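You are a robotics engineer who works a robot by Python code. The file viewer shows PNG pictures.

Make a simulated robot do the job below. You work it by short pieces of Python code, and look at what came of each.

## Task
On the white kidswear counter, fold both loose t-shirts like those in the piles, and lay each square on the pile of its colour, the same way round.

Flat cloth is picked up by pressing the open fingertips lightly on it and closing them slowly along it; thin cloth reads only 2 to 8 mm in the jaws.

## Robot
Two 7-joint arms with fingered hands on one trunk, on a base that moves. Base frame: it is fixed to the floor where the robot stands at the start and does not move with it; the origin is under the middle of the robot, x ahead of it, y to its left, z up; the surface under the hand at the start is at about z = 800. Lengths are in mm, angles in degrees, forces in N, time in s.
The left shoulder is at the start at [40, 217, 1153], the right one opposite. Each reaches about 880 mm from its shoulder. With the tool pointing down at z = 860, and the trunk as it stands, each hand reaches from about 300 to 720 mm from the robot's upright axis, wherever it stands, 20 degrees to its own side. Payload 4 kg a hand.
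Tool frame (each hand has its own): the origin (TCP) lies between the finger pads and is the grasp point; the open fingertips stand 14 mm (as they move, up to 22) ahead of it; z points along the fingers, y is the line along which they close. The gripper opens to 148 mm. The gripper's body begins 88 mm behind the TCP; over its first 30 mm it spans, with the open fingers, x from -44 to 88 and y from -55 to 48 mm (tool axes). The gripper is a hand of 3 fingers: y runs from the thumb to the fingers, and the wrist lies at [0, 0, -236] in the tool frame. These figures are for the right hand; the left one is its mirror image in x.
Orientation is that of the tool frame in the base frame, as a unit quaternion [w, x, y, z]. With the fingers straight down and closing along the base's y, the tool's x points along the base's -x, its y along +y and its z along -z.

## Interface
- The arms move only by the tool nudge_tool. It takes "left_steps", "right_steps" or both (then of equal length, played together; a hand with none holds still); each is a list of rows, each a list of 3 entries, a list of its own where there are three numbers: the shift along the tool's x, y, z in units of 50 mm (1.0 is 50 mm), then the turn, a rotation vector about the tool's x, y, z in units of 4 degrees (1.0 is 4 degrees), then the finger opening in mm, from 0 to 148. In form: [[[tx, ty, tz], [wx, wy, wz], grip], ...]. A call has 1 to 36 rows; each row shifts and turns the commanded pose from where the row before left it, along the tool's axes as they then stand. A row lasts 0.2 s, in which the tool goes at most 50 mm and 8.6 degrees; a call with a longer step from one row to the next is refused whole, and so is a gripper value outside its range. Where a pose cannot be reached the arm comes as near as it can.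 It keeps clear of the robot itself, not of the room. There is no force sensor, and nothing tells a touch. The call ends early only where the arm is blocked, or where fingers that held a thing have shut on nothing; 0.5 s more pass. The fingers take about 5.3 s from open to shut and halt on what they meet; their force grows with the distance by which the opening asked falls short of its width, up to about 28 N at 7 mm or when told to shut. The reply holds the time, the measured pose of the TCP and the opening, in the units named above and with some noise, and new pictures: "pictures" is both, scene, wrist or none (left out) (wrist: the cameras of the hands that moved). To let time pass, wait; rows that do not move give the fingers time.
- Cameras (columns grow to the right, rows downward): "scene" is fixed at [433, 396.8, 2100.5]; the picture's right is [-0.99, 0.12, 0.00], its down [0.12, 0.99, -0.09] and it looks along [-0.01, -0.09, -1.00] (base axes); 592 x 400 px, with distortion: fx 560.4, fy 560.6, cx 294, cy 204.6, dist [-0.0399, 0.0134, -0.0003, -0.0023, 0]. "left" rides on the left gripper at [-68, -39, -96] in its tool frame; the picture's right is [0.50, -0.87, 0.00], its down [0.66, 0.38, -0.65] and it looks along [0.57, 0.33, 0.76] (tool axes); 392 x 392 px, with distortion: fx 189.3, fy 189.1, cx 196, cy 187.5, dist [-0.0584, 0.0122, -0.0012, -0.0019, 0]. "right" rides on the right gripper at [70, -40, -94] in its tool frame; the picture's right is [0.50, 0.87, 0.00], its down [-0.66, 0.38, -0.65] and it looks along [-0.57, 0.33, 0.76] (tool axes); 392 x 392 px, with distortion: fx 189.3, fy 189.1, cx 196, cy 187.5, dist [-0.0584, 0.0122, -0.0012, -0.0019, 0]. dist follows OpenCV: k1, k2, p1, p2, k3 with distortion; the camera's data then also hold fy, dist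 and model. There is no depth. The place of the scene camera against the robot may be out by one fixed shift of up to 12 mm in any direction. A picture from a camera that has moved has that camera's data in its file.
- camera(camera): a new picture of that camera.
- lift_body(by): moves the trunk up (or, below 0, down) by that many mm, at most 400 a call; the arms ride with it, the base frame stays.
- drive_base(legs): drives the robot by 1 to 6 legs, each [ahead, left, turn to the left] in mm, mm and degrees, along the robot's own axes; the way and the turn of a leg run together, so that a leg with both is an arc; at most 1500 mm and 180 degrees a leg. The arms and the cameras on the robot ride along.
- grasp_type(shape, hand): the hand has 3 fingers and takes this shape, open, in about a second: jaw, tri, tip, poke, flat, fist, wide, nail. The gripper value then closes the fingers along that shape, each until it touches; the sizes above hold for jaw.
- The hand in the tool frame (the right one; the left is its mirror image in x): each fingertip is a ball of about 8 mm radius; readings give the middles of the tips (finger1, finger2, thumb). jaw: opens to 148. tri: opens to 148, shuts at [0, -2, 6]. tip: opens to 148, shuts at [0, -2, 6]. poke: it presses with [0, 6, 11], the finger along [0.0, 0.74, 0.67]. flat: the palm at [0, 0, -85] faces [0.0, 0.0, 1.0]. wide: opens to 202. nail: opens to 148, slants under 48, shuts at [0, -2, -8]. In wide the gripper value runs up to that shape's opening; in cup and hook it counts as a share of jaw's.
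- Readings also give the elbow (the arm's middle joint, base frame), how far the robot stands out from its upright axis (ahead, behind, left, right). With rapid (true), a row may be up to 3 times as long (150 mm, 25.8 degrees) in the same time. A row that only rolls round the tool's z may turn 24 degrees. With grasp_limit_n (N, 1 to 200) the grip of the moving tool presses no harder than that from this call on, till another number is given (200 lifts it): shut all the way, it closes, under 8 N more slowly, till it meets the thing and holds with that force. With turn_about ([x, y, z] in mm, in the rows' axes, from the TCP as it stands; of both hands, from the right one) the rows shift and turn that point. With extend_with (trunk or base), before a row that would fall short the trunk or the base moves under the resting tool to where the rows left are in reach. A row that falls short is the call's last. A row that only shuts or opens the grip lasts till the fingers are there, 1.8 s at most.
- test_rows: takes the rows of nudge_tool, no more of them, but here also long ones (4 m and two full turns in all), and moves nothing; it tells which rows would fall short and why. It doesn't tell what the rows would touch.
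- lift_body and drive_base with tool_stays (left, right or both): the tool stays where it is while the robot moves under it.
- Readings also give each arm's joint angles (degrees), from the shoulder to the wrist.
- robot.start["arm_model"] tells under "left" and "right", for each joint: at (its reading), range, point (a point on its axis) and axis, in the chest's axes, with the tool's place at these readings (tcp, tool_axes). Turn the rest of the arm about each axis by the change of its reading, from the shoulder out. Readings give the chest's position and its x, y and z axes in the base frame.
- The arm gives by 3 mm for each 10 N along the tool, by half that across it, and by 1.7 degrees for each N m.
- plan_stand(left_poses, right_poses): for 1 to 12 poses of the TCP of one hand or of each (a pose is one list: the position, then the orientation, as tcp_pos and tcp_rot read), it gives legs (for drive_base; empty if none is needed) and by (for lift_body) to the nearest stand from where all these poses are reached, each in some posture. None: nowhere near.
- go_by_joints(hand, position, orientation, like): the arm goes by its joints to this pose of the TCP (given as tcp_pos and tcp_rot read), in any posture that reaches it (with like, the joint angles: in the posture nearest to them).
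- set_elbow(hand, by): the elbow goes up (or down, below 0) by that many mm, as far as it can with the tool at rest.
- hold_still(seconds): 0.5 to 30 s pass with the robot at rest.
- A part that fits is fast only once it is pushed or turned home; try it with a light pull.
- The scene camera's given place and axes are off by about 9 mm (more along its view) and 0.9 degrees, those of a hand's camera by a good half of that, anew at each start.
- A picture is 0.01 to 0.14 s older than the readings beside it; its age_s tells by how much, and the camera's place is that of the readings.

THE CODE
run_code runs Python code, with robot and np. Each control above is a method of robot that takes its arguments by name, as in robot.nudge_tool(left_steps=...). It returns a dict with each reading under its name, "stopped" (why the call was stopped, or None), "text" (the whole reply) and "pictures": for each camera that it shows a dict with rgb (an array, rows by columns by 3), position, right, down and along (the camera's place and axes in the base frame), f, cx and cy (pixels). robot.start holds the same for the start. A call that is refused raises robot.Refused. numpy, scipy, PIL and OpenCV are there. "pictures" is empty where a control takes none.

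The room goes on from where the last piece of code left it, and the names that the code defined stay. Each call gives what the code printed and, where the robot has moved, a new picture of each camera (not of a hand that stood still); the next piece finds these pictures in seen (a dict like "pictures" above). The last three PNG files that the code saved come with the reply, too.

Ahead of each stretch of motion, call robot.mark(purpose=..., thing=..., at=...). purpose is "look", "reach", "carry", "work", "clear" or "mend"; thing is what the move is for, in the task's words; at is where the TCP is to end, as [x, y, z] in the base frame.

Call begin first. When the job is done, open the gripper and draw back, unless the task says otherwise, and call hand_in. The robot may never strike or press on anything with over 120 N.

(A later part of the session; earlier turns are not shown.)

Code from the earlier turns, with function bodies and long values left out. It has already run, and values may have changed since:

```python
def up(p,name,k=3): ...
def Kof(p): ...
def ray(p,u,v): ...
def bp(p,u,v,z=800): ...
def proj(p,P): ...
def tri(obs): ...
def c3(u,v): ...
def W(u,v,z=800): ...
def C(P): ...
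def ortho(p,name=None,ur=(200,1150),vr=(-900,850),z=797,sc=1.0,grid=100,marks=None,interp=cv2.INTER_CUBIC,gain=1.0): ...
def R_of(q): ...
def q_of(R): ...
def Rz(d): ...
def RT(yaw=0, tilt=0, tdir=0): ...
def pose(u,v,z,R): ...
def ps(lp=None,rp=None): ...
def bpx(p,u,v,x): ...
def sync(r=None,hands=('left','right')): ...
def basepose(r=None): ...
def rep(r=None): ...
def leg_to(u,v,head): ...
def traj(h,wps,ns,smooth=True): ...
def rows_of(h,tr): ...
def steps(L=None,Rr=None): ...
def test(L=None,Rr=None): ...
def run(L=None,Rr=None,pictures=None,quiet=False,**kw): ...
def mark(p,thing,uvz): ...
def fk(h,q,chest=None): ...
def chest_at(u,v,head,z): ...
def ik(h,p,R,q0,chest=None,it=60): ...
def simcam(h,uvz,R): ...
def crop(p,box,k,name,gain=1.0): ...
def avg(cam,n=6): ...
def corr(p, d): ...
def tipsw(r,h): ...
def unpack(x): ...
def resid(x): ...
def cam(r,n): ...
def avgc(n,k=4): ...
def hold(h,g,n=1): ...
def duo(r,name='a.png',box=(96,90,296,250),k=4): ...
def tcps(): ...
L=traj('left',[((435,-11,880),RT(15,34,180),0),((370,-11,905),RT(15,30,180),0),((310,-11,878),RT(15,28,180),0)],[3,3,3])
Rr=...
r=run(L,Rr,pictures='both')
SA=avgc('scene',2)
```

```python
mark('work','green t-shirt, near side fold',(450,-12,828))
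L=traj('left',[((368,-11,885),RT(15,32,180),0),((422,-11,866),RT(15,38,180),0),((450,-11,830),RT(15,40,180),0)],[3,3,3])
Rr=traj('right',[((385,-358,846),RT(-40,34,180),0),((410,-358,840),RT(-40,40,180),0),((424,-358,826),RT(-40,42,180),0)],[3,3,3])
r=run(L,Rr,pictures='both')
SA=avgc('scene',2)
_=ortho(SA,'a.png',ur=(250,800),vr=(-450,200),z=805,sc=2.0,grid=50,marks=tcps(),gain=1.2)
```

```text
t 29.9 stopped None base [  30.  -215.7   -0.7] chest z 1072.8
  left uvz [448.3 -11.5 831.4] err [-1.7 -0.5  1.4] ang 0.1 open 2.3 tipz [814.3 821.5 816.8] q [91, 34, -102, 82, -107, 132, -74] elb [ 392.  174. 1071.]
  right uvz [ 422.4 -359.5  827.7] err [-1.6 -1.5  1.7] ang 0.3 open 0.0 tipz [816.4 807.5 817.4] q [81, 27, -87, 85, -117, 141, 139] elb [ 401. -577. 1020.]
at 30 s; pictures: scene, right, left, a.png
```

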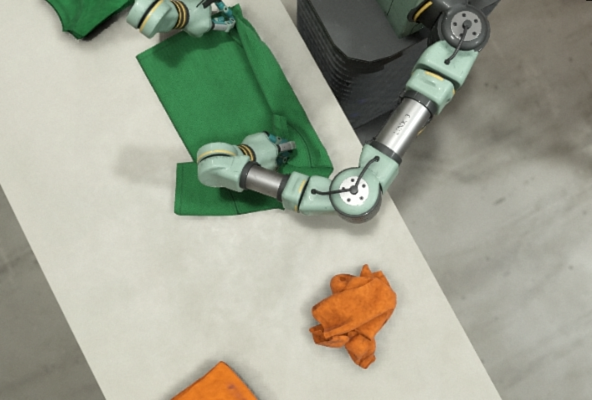

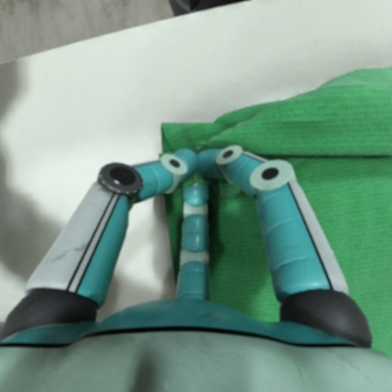

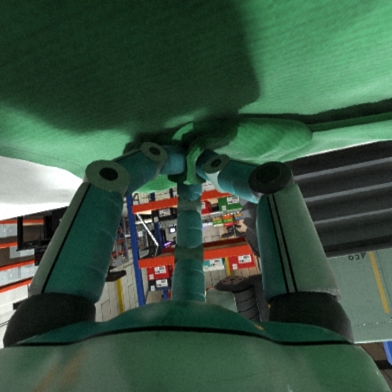

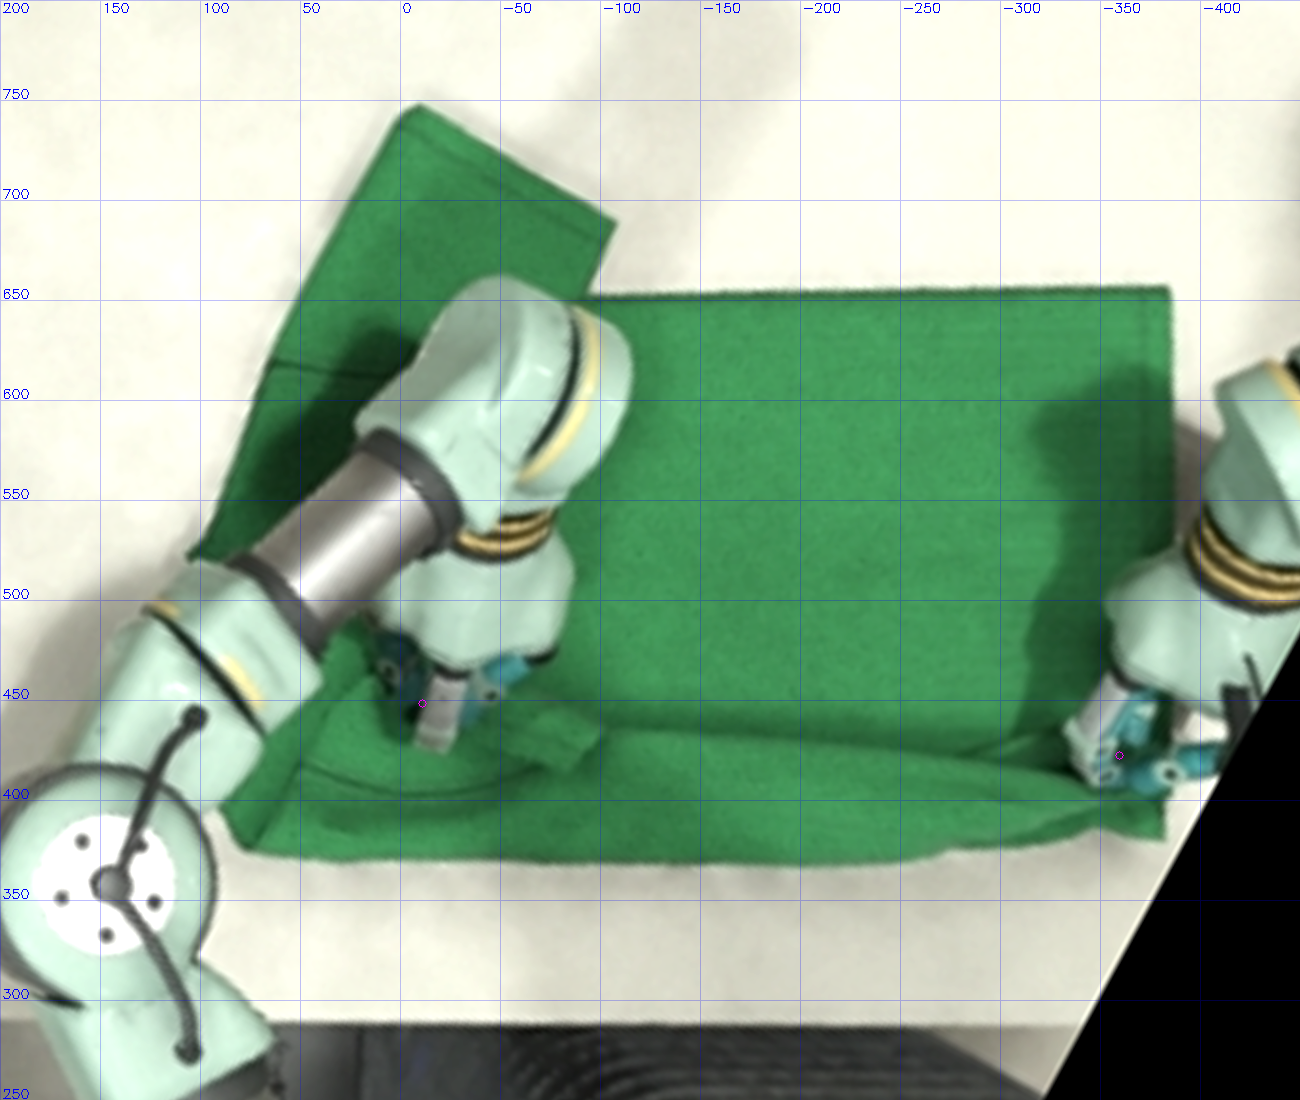

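```python
mark('clear','green t-shirt, near flap',(520,-12,870))
L=traj('left',[((452,-11,832),RT(15,40,180),40),((490,-11,840),RT(15,34,180),40),((560,-12,885),RT(5,15,180),40)],[5,3,4])
Rr=traj('right',[((427,-358,835),RT(-40,40,180),40),((462,-358,840),RT(-38,34,180),40),((530,-360,885),RT(-20,15,180),40)],[5,3,4])
_=test(L,Rr)
r=run(L,Rr,pictures='both')
SA=avgc('scene',2)
_=ortho(SA,'a.png',ur=(250,800),vr=(-450,200),z=805,sc=2.0,grid=50,marks=tcps(),gain=1.2)
```

```text
left_steps 12 max step 24.9 max turn 5.4
right_steps 12 max step 25.0 max turn 6.5
every row is in reach
left fingertips at the last pose, as now bent (base frame): [[531.0, 198.0, 879.0], [517.0, 193.0, 881.0], [528.0, 182.0, 880.0]]
right fingertips at the last pose, as now bent (base frame): [[616.0, -137.0, 882.0], [631.0, -136.0, 877.0], [623.0, -148.0, 881.0]]
t 33.4 stopped None base [  30.  -215.7   -0.7] chest z 1072.8
  left uvz [559.1 -12.6 886.1] err [-0.9 -0.6  1.1] ang 0.4 open 39.6 tipz [866.8 879.5 871.7] q [100, 31, -99, 76, -112, 122, -82] elb [ 396.  161. 1124.]
  right uvz [ 528.5 -361.3  886. ] err [-1.5 -1.3  1. ] ang 0.4 open 39.1 tipz [876.7 866.  875. ] q [93, 27, -86, 84, -122, 130, 122] elb [ 406. -575. 1092.]
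at 33 s; pictures: scene, right, left, a.png
```

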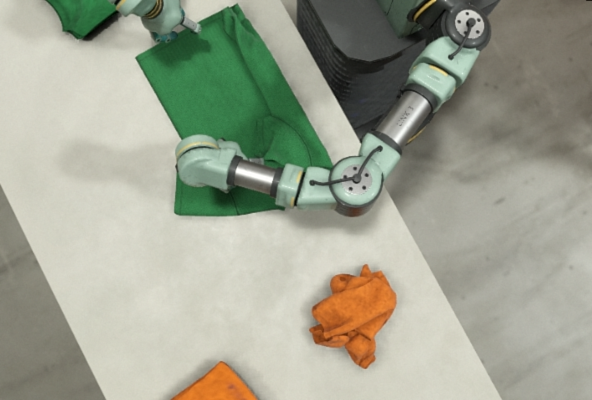

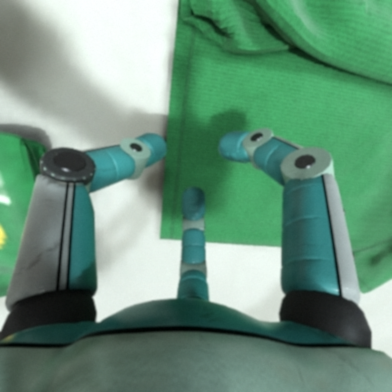

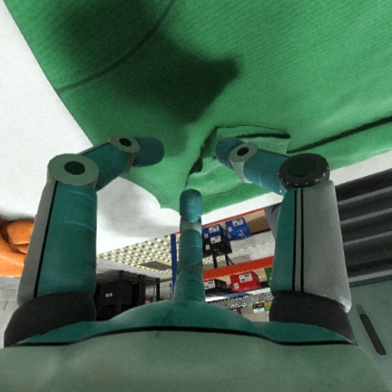

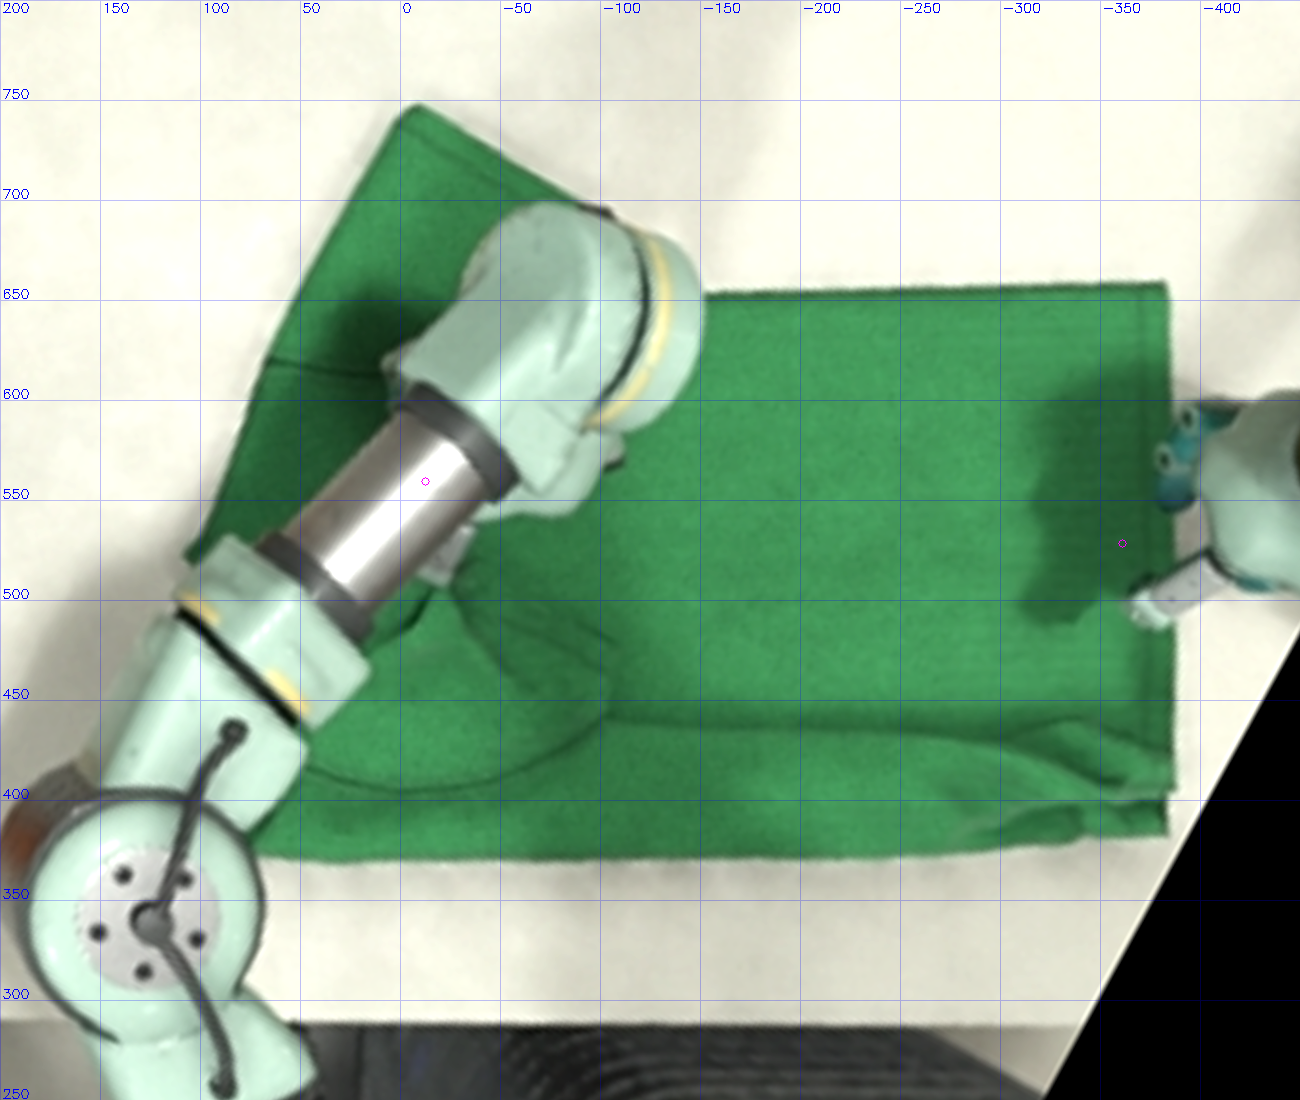

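```python
RA=avgc('right',4); SA=avgc('scene',8)
crop(RA,(150,0,392,130),6,'a.png',1.0)
_=ortho(SA,'b.png',ur=(350,500),vr=(-410,-100),z=807,sc=5.0,grid=50,gain=1.5)
_=ortho(RA,'c.png',ur=(350,500),vr=(-410,-100),z=807,sc=5.0,grid=50,gain=1.1)
```

```text
at 33 s; pictures: a.png, b.png, c.png
```

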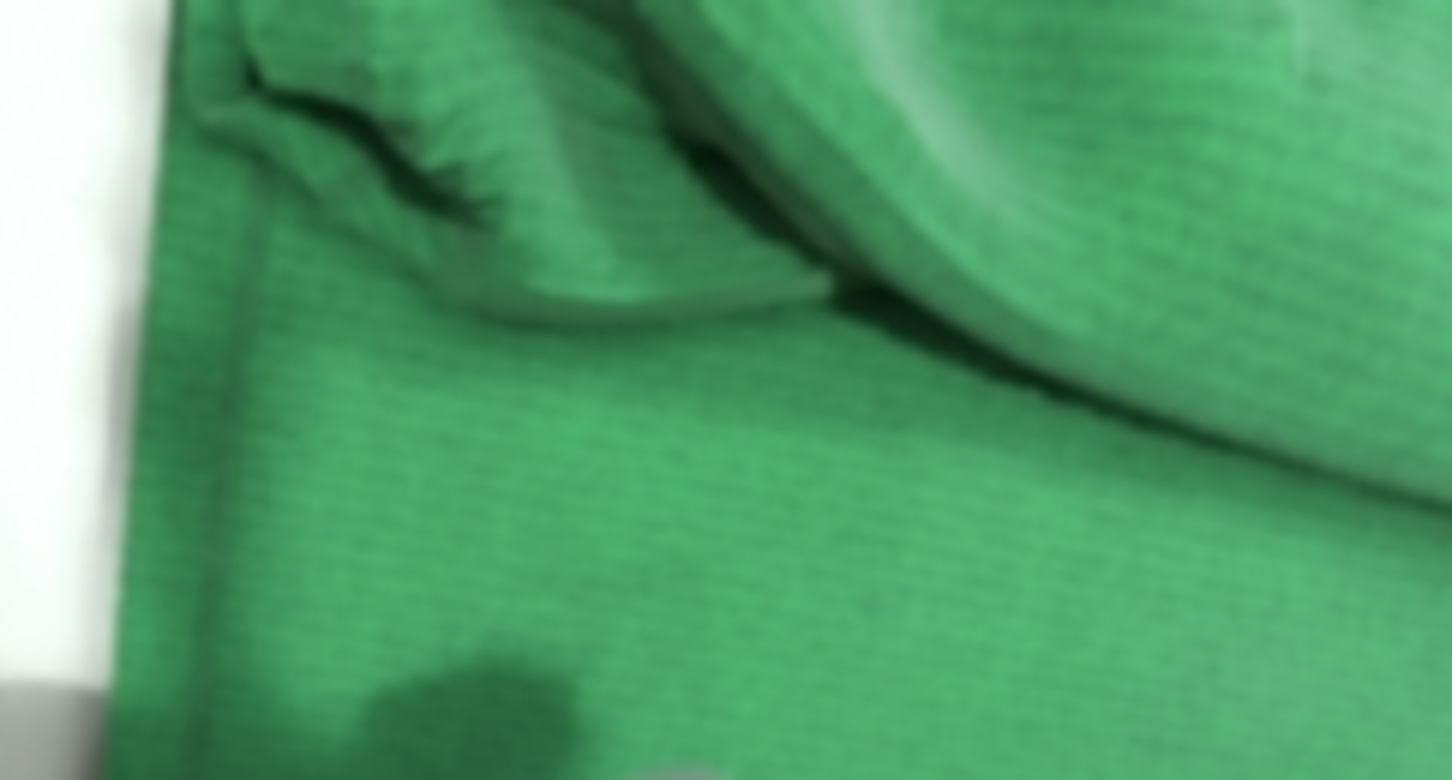

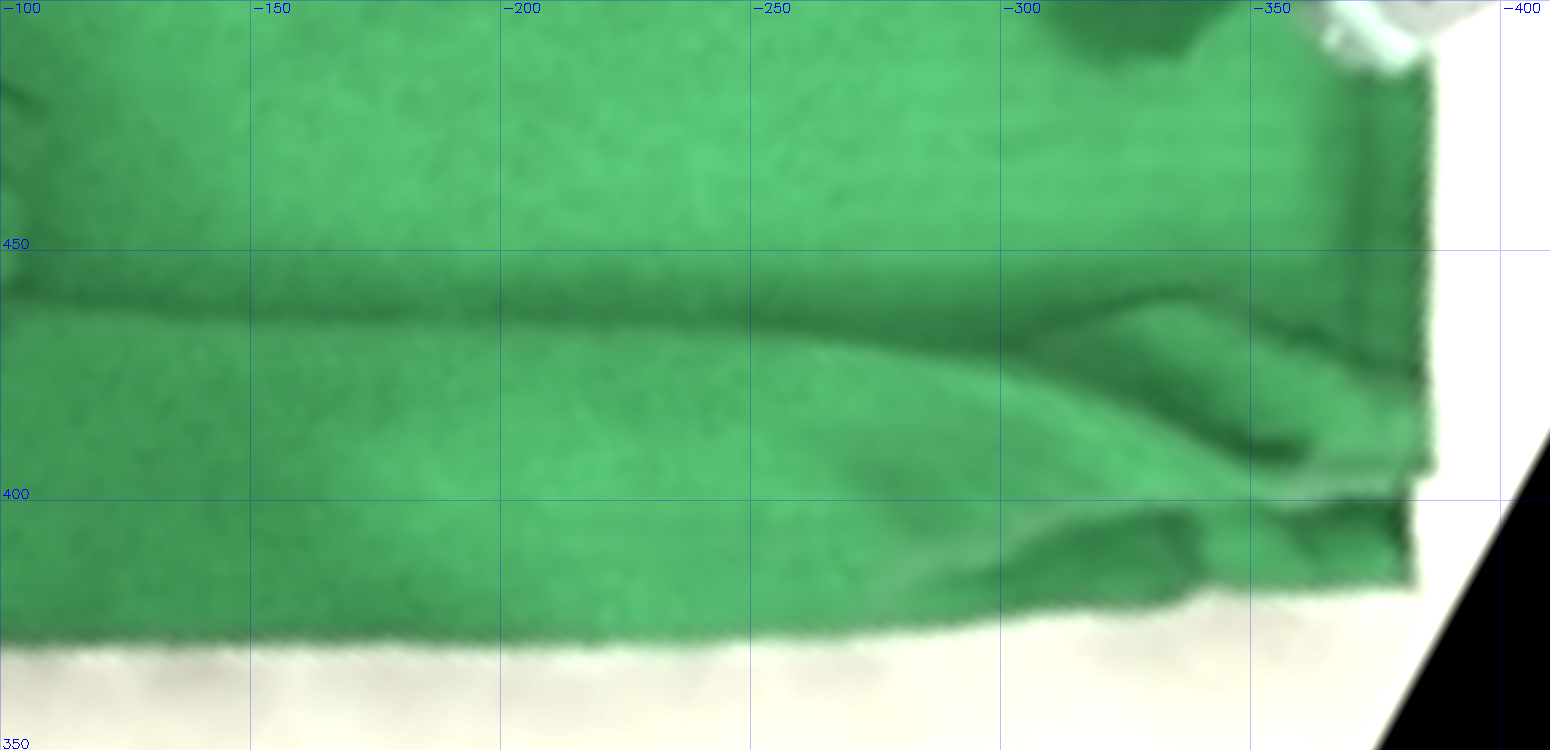

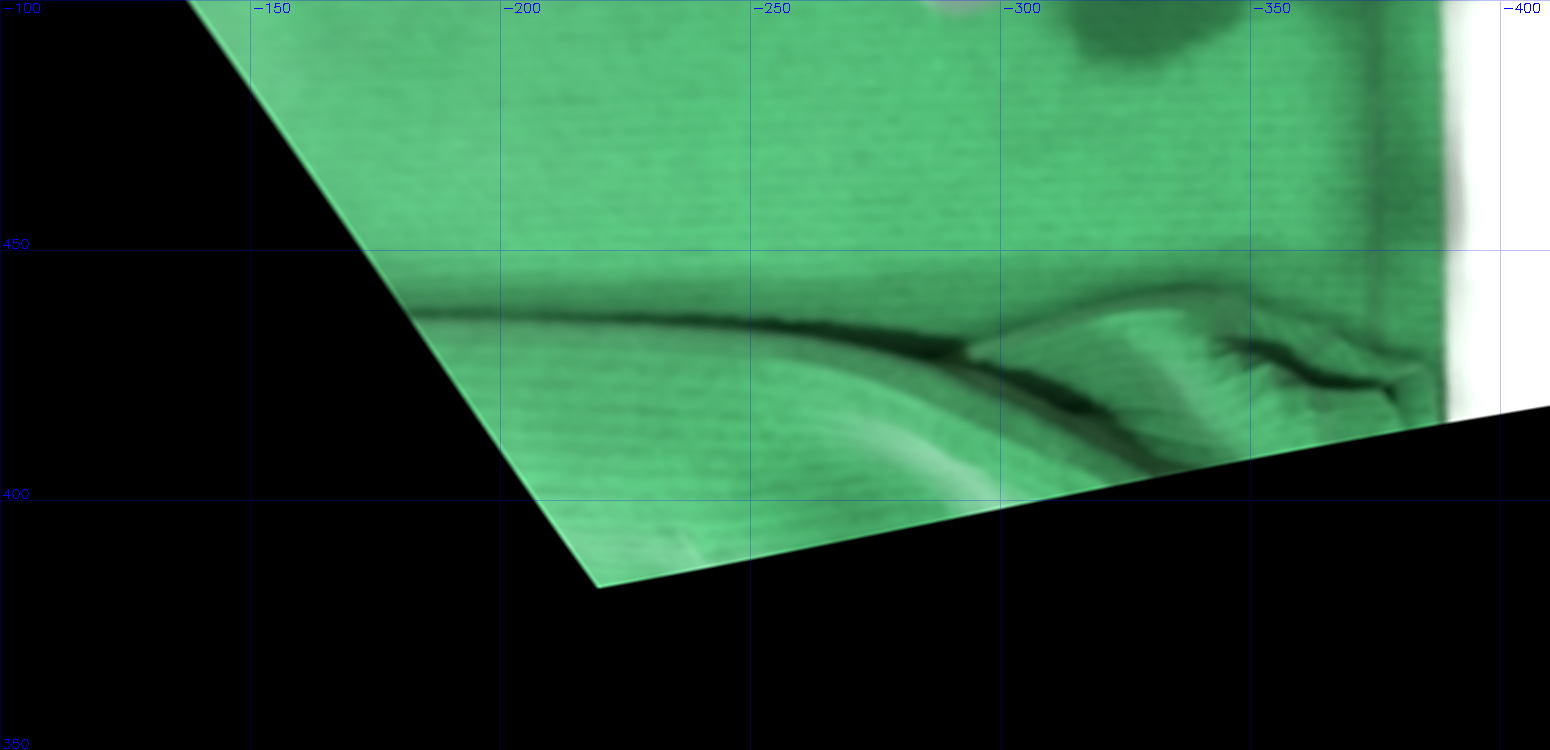

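```python
mark('mend','green t-shirt, bunched hem corner',(407,-370,825))
Rr=traj('right',[((407,-370,858),RT(-30,0,180),40)],[6])
L=traj('left',[((728,-13,865),RT(-15,10,0),40)],[6])
_=test(L,Rr)
r=run(L,Rr,pictures='both')
RB=avgc('right',4)
crop(RB,(96,60,296,260),6,'a.png',1.1)
_=ortho(RB,'b.png',ur=(350,500),vr=(-410,-100),z=807,sc=5.0,grid=50,gain=1.1)
```

```text
left_steps 6 max step 28.2 max turn 5.3
right_steps 6 max step 21.1 max turn 3.0
every row is in reach
left fingertips at the last pose, as now bent (base frame): [[704.0, 269.0, 865.0], [657.0, 264.0, 857.0], [686.0, 225.0, 859.0]]
right fingertips at the last pose, as now bent (base frame): [[490.0, -180.0, 853.0], [539.0, -187.0, 853.0], [509.0, -225.0, 853.0]]
t 35.6 stopped None base [  30.  -215.7   -0.7] chest z 1069.3
  left uvz [726.6 -14.4 865.4] err [-1.4 -1.4  0.4] ang 0.2 open 39.6 tipz [856.4 848.7 850.2] q [95, 20, -95, 50, -119, 98, -105] elb [ 423.   96. 1097.]
  right uvz [ 405.3 -371.9  858.8] err [-1.7 -1.9  0.8] ang 0.3 open 39.1 tipz [844.6 845.6 845. ] q [82, 39, -74, 129, -134, 128, 163] elb [ 368. -643. 1036.]
at 36 s; pictures: scene, right, left, a.png, b.png
```

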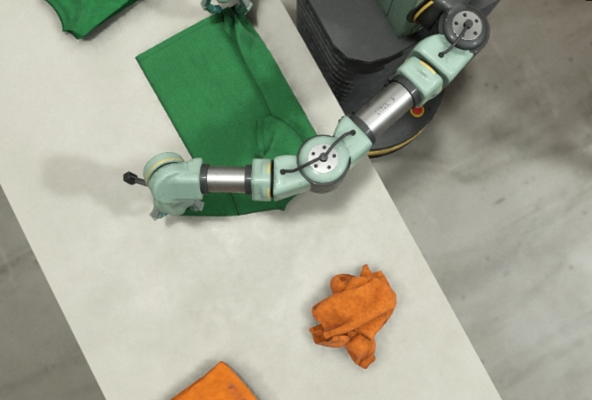

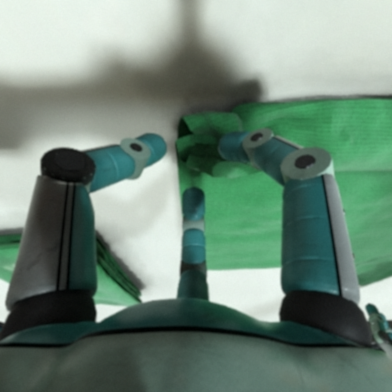

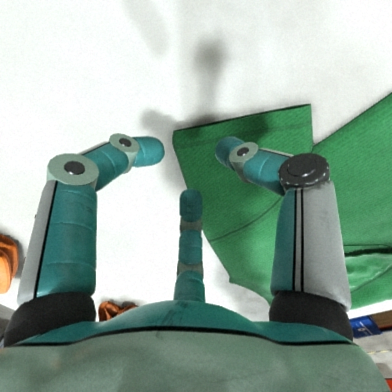

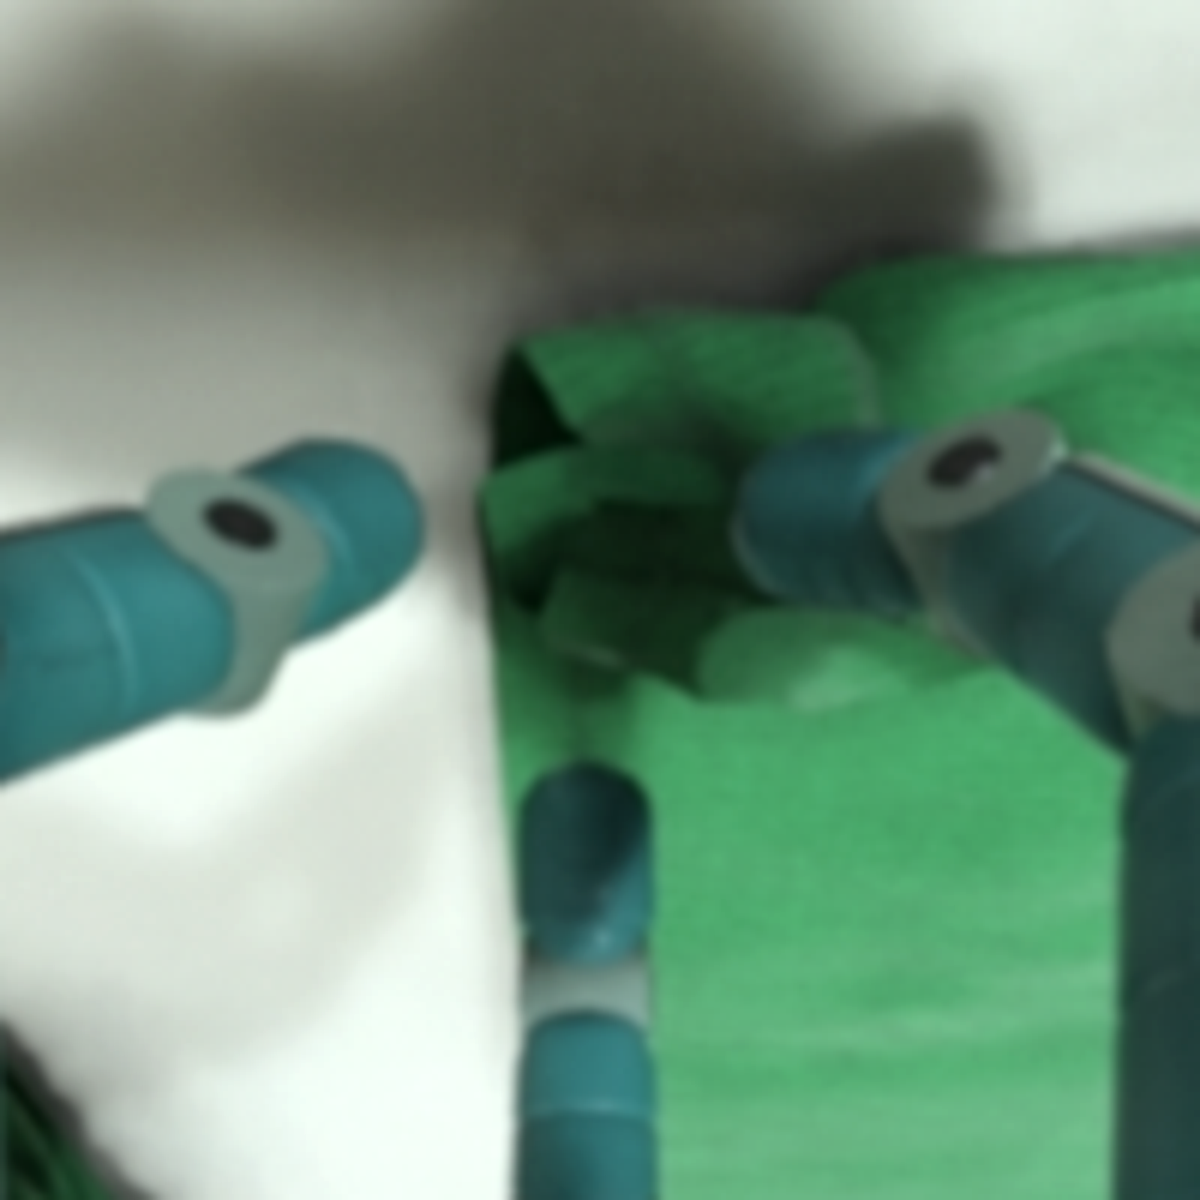

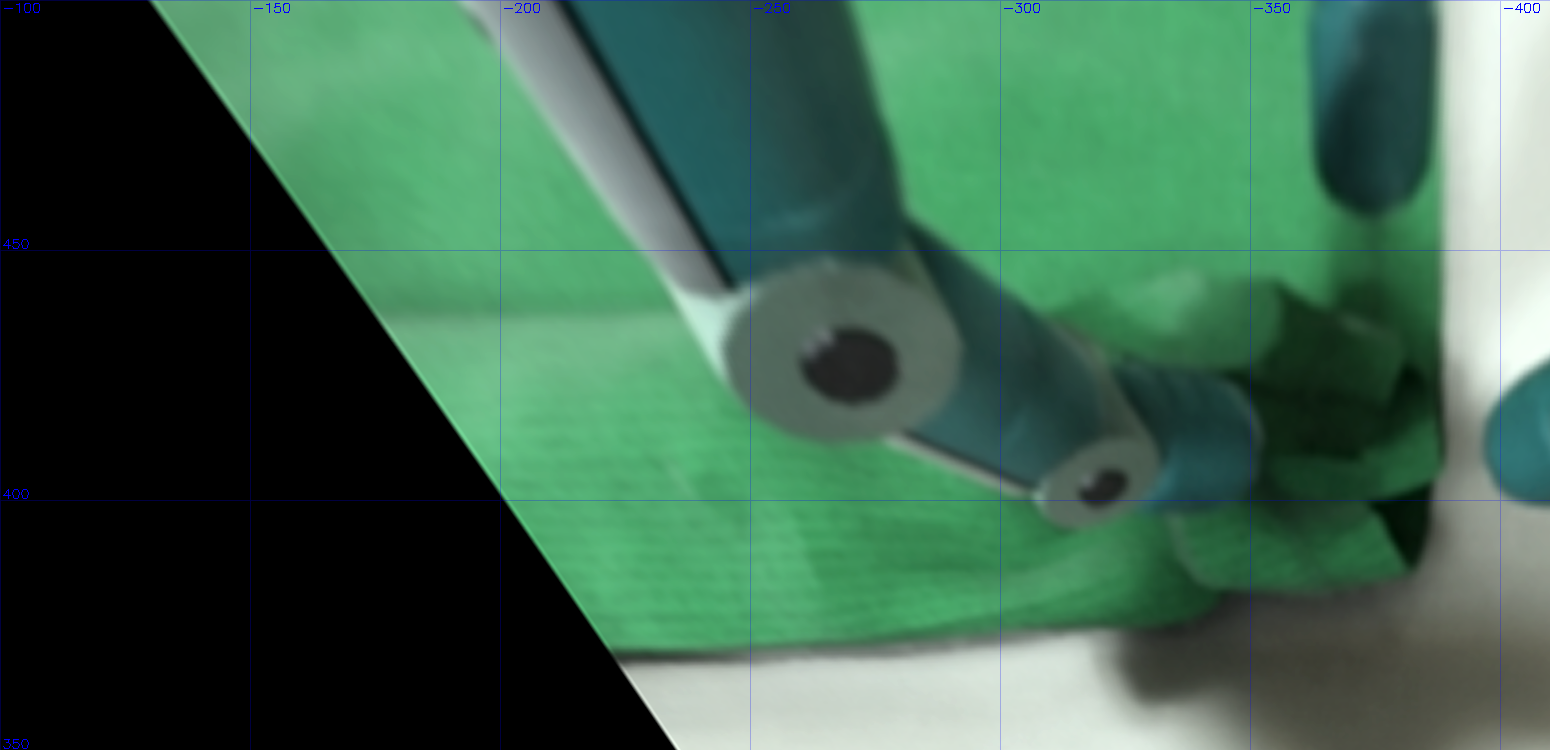

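```python
LA=cam(r,'left'); print(C(bp(LA,173,131,802)).round(1),C(bp(LA,311,104,802)).round(1))
mark('reach','green t-shirt, far sleeve and hem corner',(646,-369,812))
Rr=traj('right',[((560,-369,865),RT(20,0),36),((647,-367.5,840),RT(45,0),36),((647,-367.5,821),RT(45,0),36),((647,-367.5,812),RT(45,0),36)],[6,4,2,2])
L=traj('left',[((729,-12,855),RT(-15,8,0),38),((730,-12,840),RT(-15,5,0),38),((730,-12,822),RT(-15,5,0),38),((730,-12,813),RT(-15,5,0),38)],[6,4,2,2])
_=test(L,Rr)
r=run(L,Rr,pictures='both'); duo(r)
```

```text
[752.8  -4.6 802. ] [ 692.1 -104.6  802. ]
left_steps 14 max step 9.1 max turn 0.8
right_steps 14 max step 29.1 max turn 8.3
every row is in reach
left fingertips at the last pose, as now bent (base frame): [[706.0, 271.0, 810.0], [658.0, 265.0, 806.0], [686.0, 226.0, 807.0]]
right fingertips at the last pose, as now bent (base frame): [[713.0, -125.0, 807.0], [732.0, -80.0, 807.0], [761.0, -119.0, 807.0]]
t 39.0 stopped None base [  30.  -215.7   -0.7] chest z 1069.5
  left uvz [729.6 -13.3 816.7] err [-0.4 -1.3  3.7] ang 0.1 open 38.1 tipz [804.9 802.5 801.3] q [90, 14, -96, 34, -116, 98, -115] elb [ 433.   54. 1069.]
  right uvz [ 645.6 -368.1  815.6] err [-1.4 -0.6  3.6] ang 0.3 open 37.1 tipz [802.9 802.6 801.3] q [90, 21, -94, 64, -121, 105, 55] elb [ 420. -537. 1070.]
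at 39 s; pictures: scene, right, left, a.png
```

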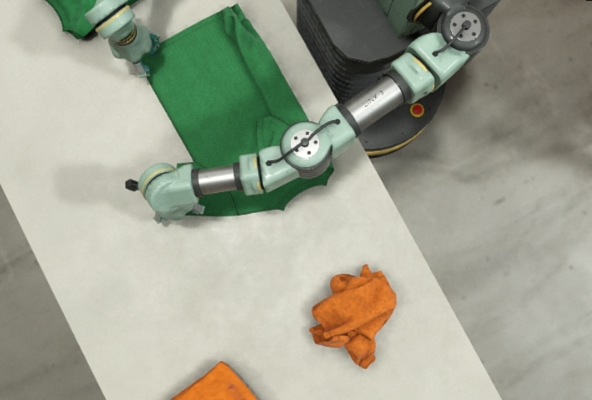

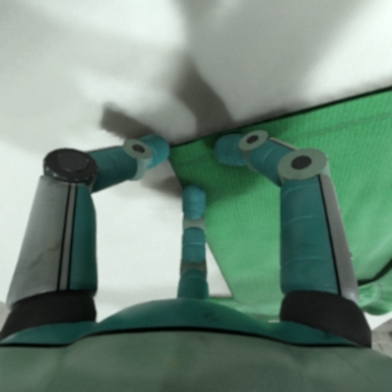

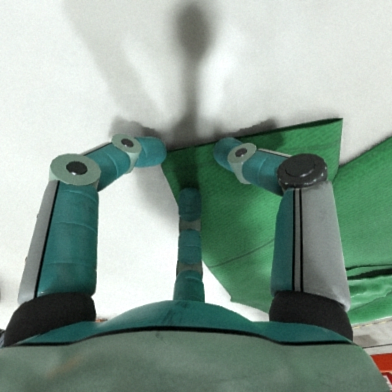

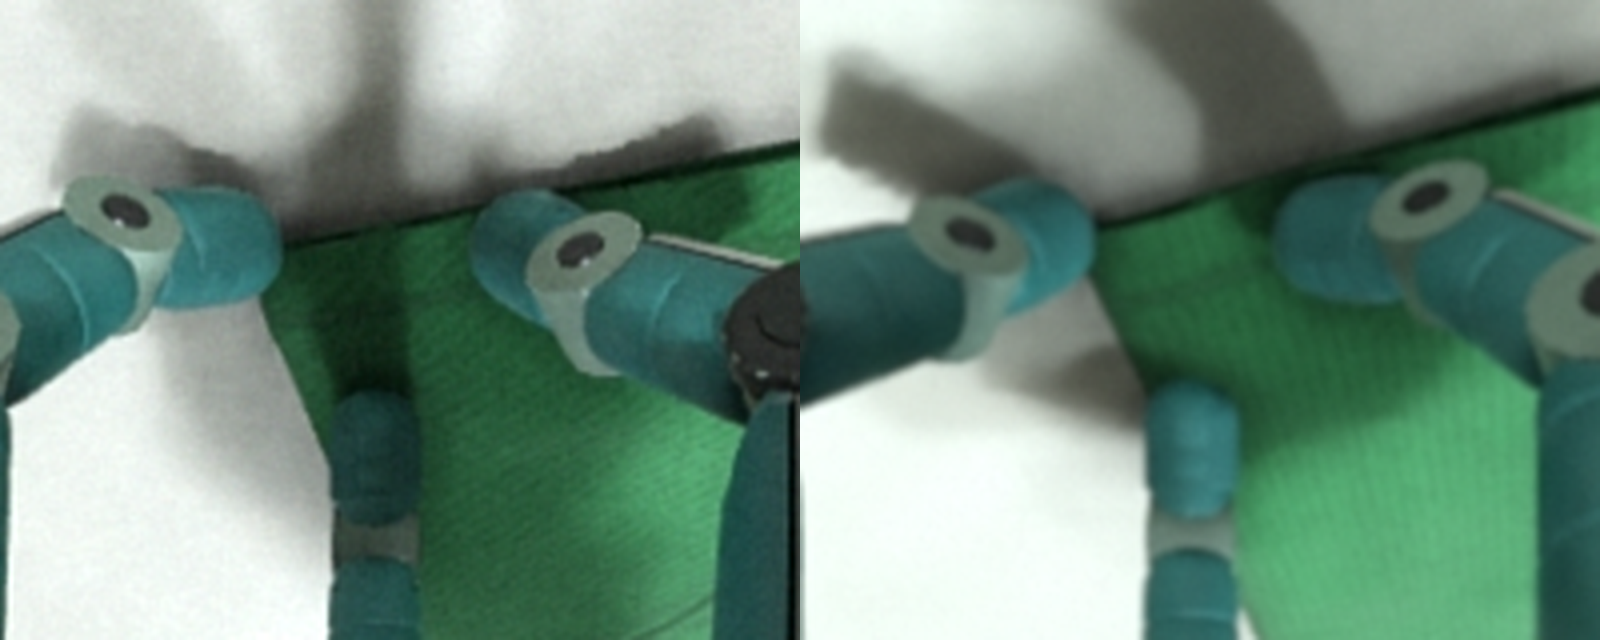

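```python
L=traj('left',[((718,-14,813),None,0),((718,-14,813),None,0)],[7,1],smooth=False)
Rr=traj('right',[((638,-362,812),None,0),((638,-362,812),None,0)],[7,1],smooth=False)
r=run(L,Rr,pictures='both'); duo(r,'b.png')
SA=avgc('scene',2)
_=ortho(SA,'a.png',ur=(300,800),vr=(-450,200),z=805,sc=2.0,grid=50,marks=tcps(),gain=1.2)
```

```text
t 41.2 stopped None base [  30.  -215.7   -0.7] chest z 1069.4
  left uvz [717.4 -15.5 816.7] err [-0.6 -1.5  3.7] ang 0.3 open 0.0 tipz [803.3 802.7 802.5] q [91, 18, -96, 43, -117, 98, -109] elb [ 428.   78. 1071.]
  right uvz [ 636.8 -363.6  816.1] err [-1.2 -1.6  4.1] ang 0.1 open 0.1 tipz [802.5 801.8 801.4] q [90, 22, -94, 68, -122, 105, 58] elb [ 418. -543. 1070.]
at 42 s; pictures: scene, right, left, b.png, a.png
```

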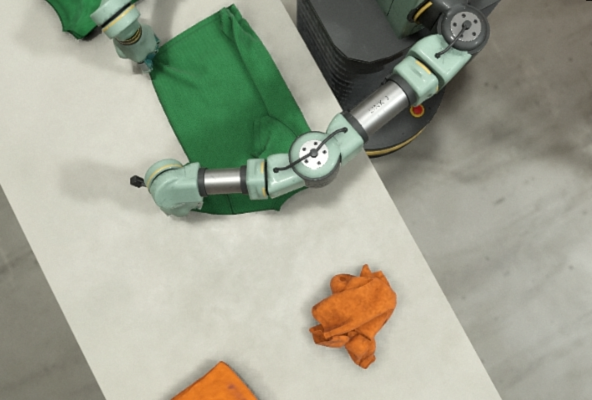

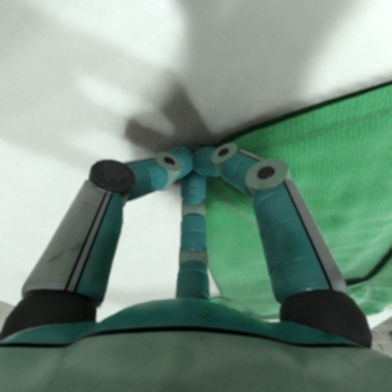

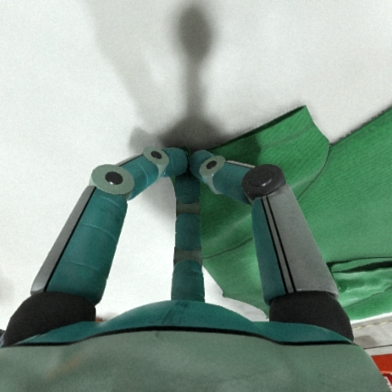

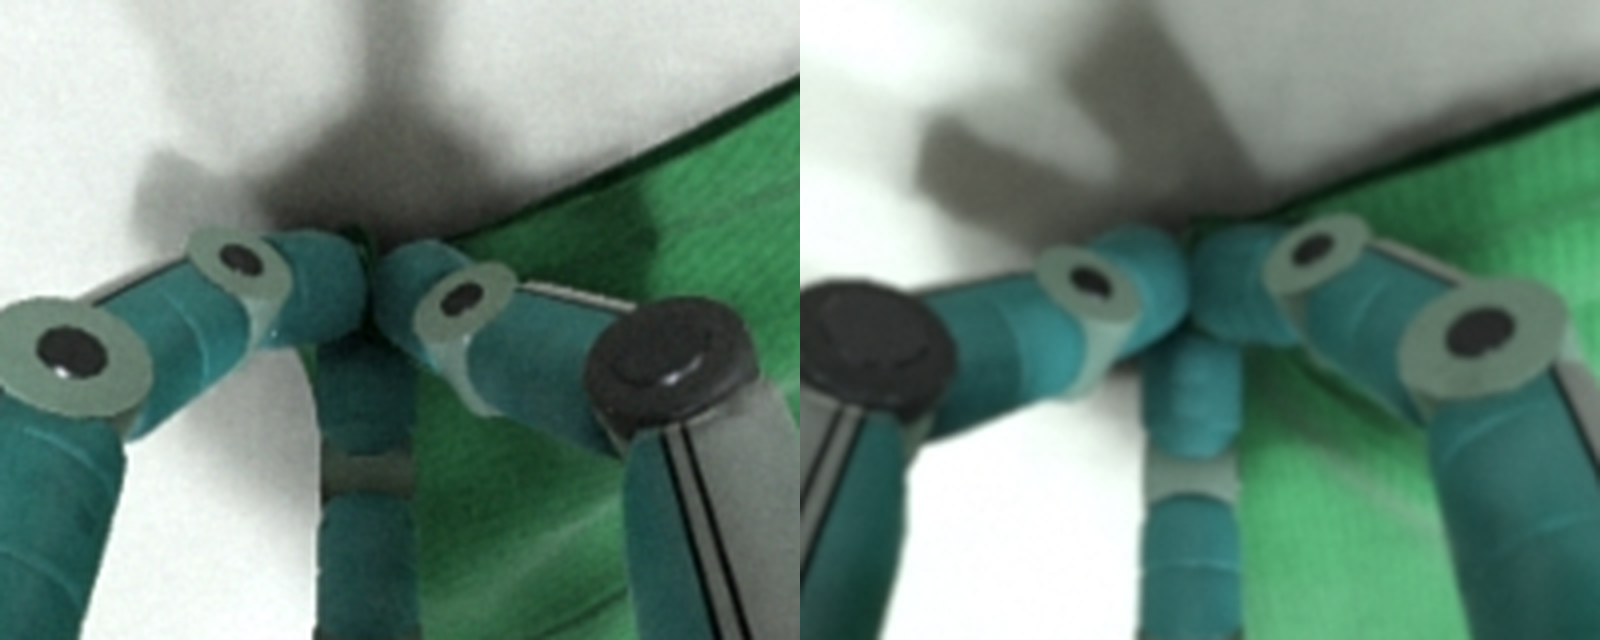

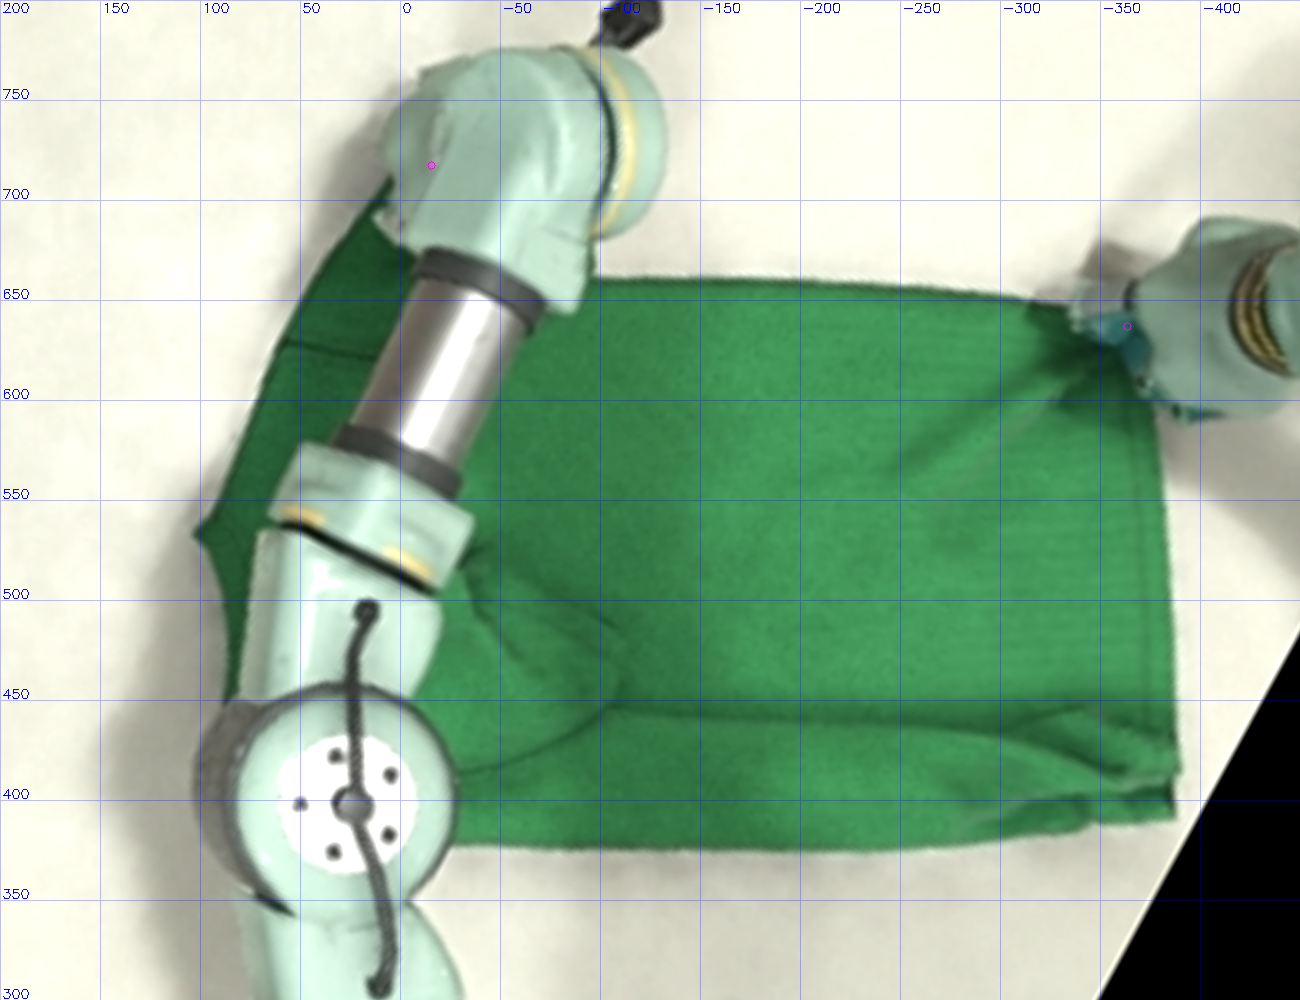

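```python
mark('work','green t-shirt, far side fold',(465,-14,840))
L=traj('left',[((708,-15,845),RT(-15,10,0),0),((670,-15,900),RT(-15,22,0),0),((590,-15,930),RT(-15,36,0),0)],[2,3,3])
Rr=traj('right',[((633,-361,829),RT(45,8,0),0),((616,-361,850),RT(45,22,0),0),((582,-361,864),RT(45,36,0),0)],[2,3,3])
_=test(L,Rr)
r=run(L,Rr,pictures='both'); duo(r,'b.png')
```

```text
left_steps 8 max step 32.8 max turn 4.7
right_steps 8 max step 14.0 max turn 4.7
every row is in reach
left fingertips at the last pose, as now bent (base frame): [[564.0, 207.0, 931.0], [551.0, 207.0, 923.0], [558.0, 194.0, 925.0]]
right fingertips at the last pose, as now bent (base frame): [[670.0, -129.0, 856.0], [673.0, -115.0, 862.0], [682.0, -128.0, 863.0]]
t 44.3 stopped None base [  30.  -215.7   -0.7] chest z 1073.0
  left uvz [588.  -15.7 930.6] err [-2.  -0.7  0.6] ang 0.2 open 0.0 tipz [922.3 915.7 916.2] q [99, 47, -92, 121, -147, 97, -58] elb [ 340.  244. 1117.]
  right uvz [ 579.6 -361.6  864.6] err [-2.4 -0.6  0.6] ang 0.3 open 0.4 tipz [847.9 854.1 854.9] q [91, 37, -94, 121, -158, 100, 101] elb [ 376. -633. 1077.]
at 44 s; pictures: scene, right, left, b.png
```

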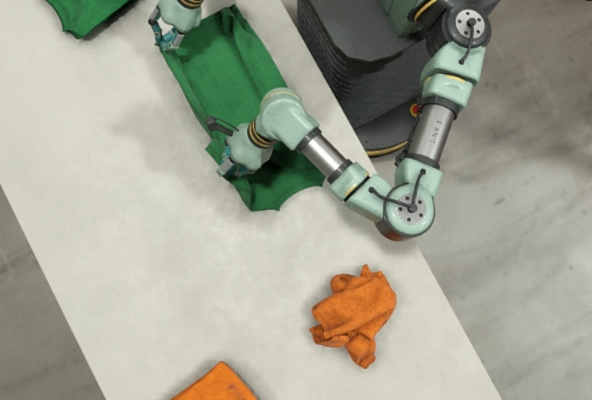

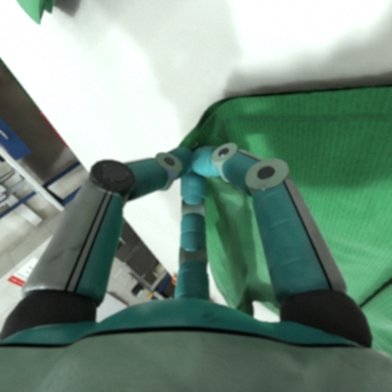

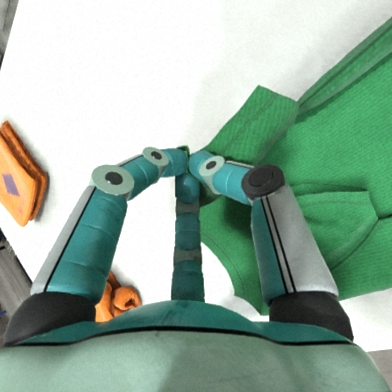

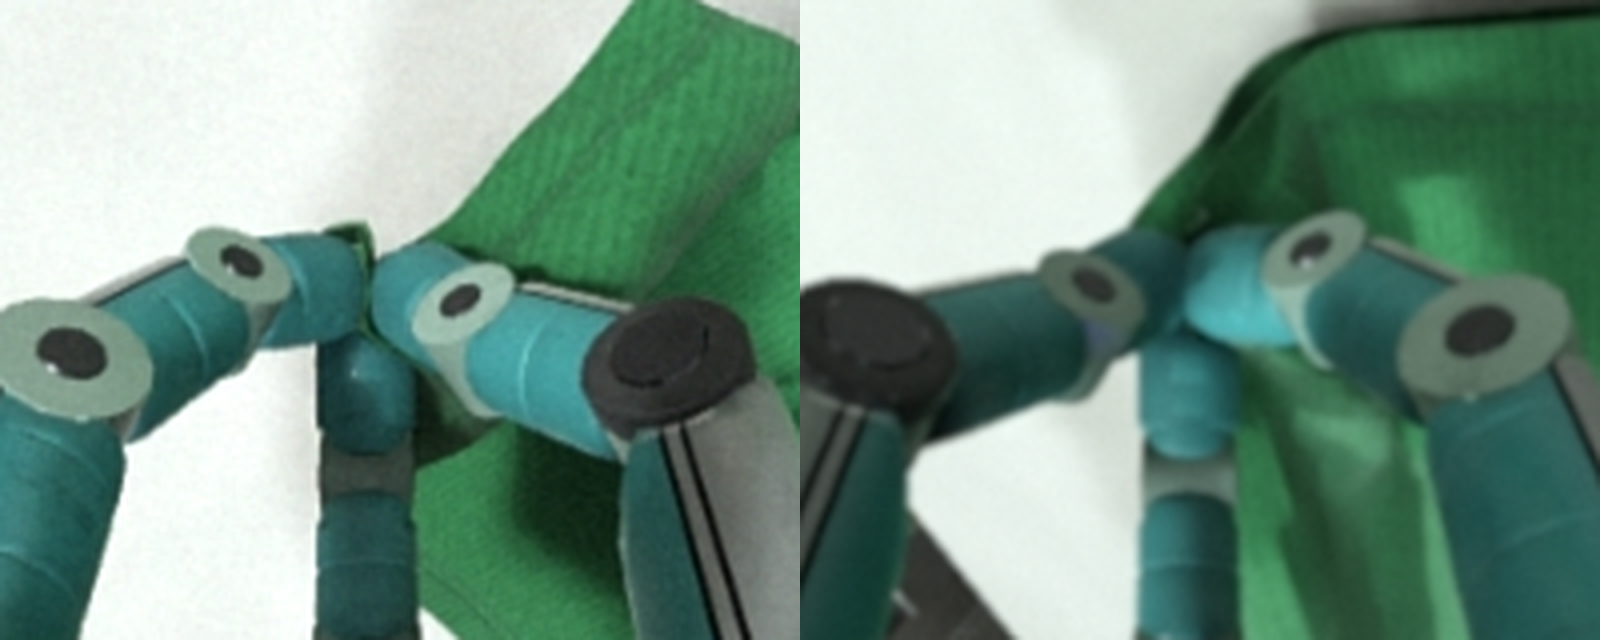

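```python
OP0=cam(r,'left')
L=traj('left',[((515,-15,900),RT(-15,44,0),0),((468,-15,845),RT(-15,46,0),0)],[4,4])
Rr=traj('right',[((546,-361,855),RT(45,46,0),0),((526,-361,839),RT(45,52,0),0)],[4,4])
t=test(L,Rr)
```

```text
left_steps 8 max step 22.2 max turn 2.0
right_steps 8 max step 10.7 max turn 2.5
left hand would fall short: row 5, 6, 7, 8 (row 5: joint 4, 5 at its end (1 is at the shoulder); short by 8.0 mm and 0.0 degrees; the last pose is in reach with the trunk moved by 100.0 mm; with extend_with the robot looks for a place from which the rows are in reach)
right hand would fall short: row 4, 5, 6, 7, 8 (row 4: joint 5 at its end (1 is at the shoulder); short by 5.0 mm and 2.0 degrees; another posture of the arm reaches the last pose; with extend_with the robot looks for a place from which the rows are in reach)
left fingertips at the last pose, as now bent (base frame): [[449.0, 163.0, 847.0], [439.0, 163.0, 838.0], [445.0, 151.0, 840.0]]
right fingertips at the last pose, as now bent (base frame): [[620.0, -148.0, 830.0], [622.0, -136.0, 838.0], [629.0, -148.0, 840.0]]
at 44 s; pictures: scene
```

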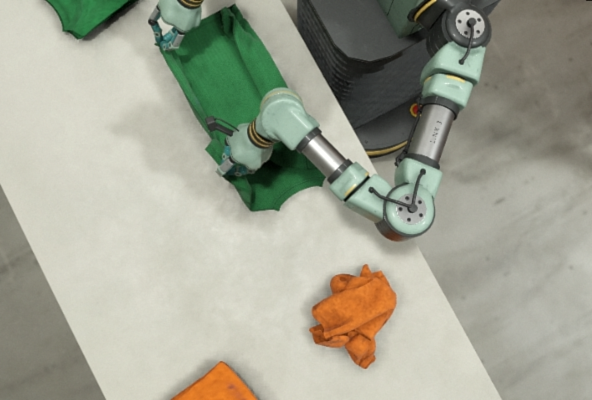

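```python
def ok(L=None,Rr=None):
    t=robot.test_rows(**steps(L,Rr))['text']
    return [x[:170] for x in t.split('\n') if 'fall short' in x] or 'OK'
for tl,tr_,dl,dr in [(36,36,0,0),(30,32,0,0),(38,40,15,-10),(38,40,-15,15),(25,28,0,0)]:
    L=traj('left',[((515,-15,900),RT(-15,tl,dl),0),((468,-15,845),RT(-15,tl,dl),0)],[4,4])
    Rr=traj('right',[((546,-361,855),RT(45,tr_,dr),0),((526,-361,839),RT(45,tr_,dr),0)],[4,4])
    print(tl,tr_,dl,dr,ok(L,Rr))
```

```text
36 36 0 0 ['left hand would fall short: row 7, 8 (row 7: joint 4, 5 at its end (1 is at the shoulder); short by 5.0 mm and 0.0 degrees; the last pose is in reach with the trunk moved']
30 32 0 0 OK
38 40 15 -10 ['left hand would fall short: row 8 (row 8: joint 4, 5 at its end (1 is at the shoulder); short by 16.0 mm and 0.0 degrees; the last pose is in reach with the trunk moved b']
38 40 -15 15 ['left hand would fall short: row 7, 8 (row 7: joint 4 at its end (1 is at the shoulder); short by 6.0 mm and 0.0 degrees; the last pose is in reach with the trunk moved by']
25 28 0 0 OK
at 44 s; pictures: scene
```

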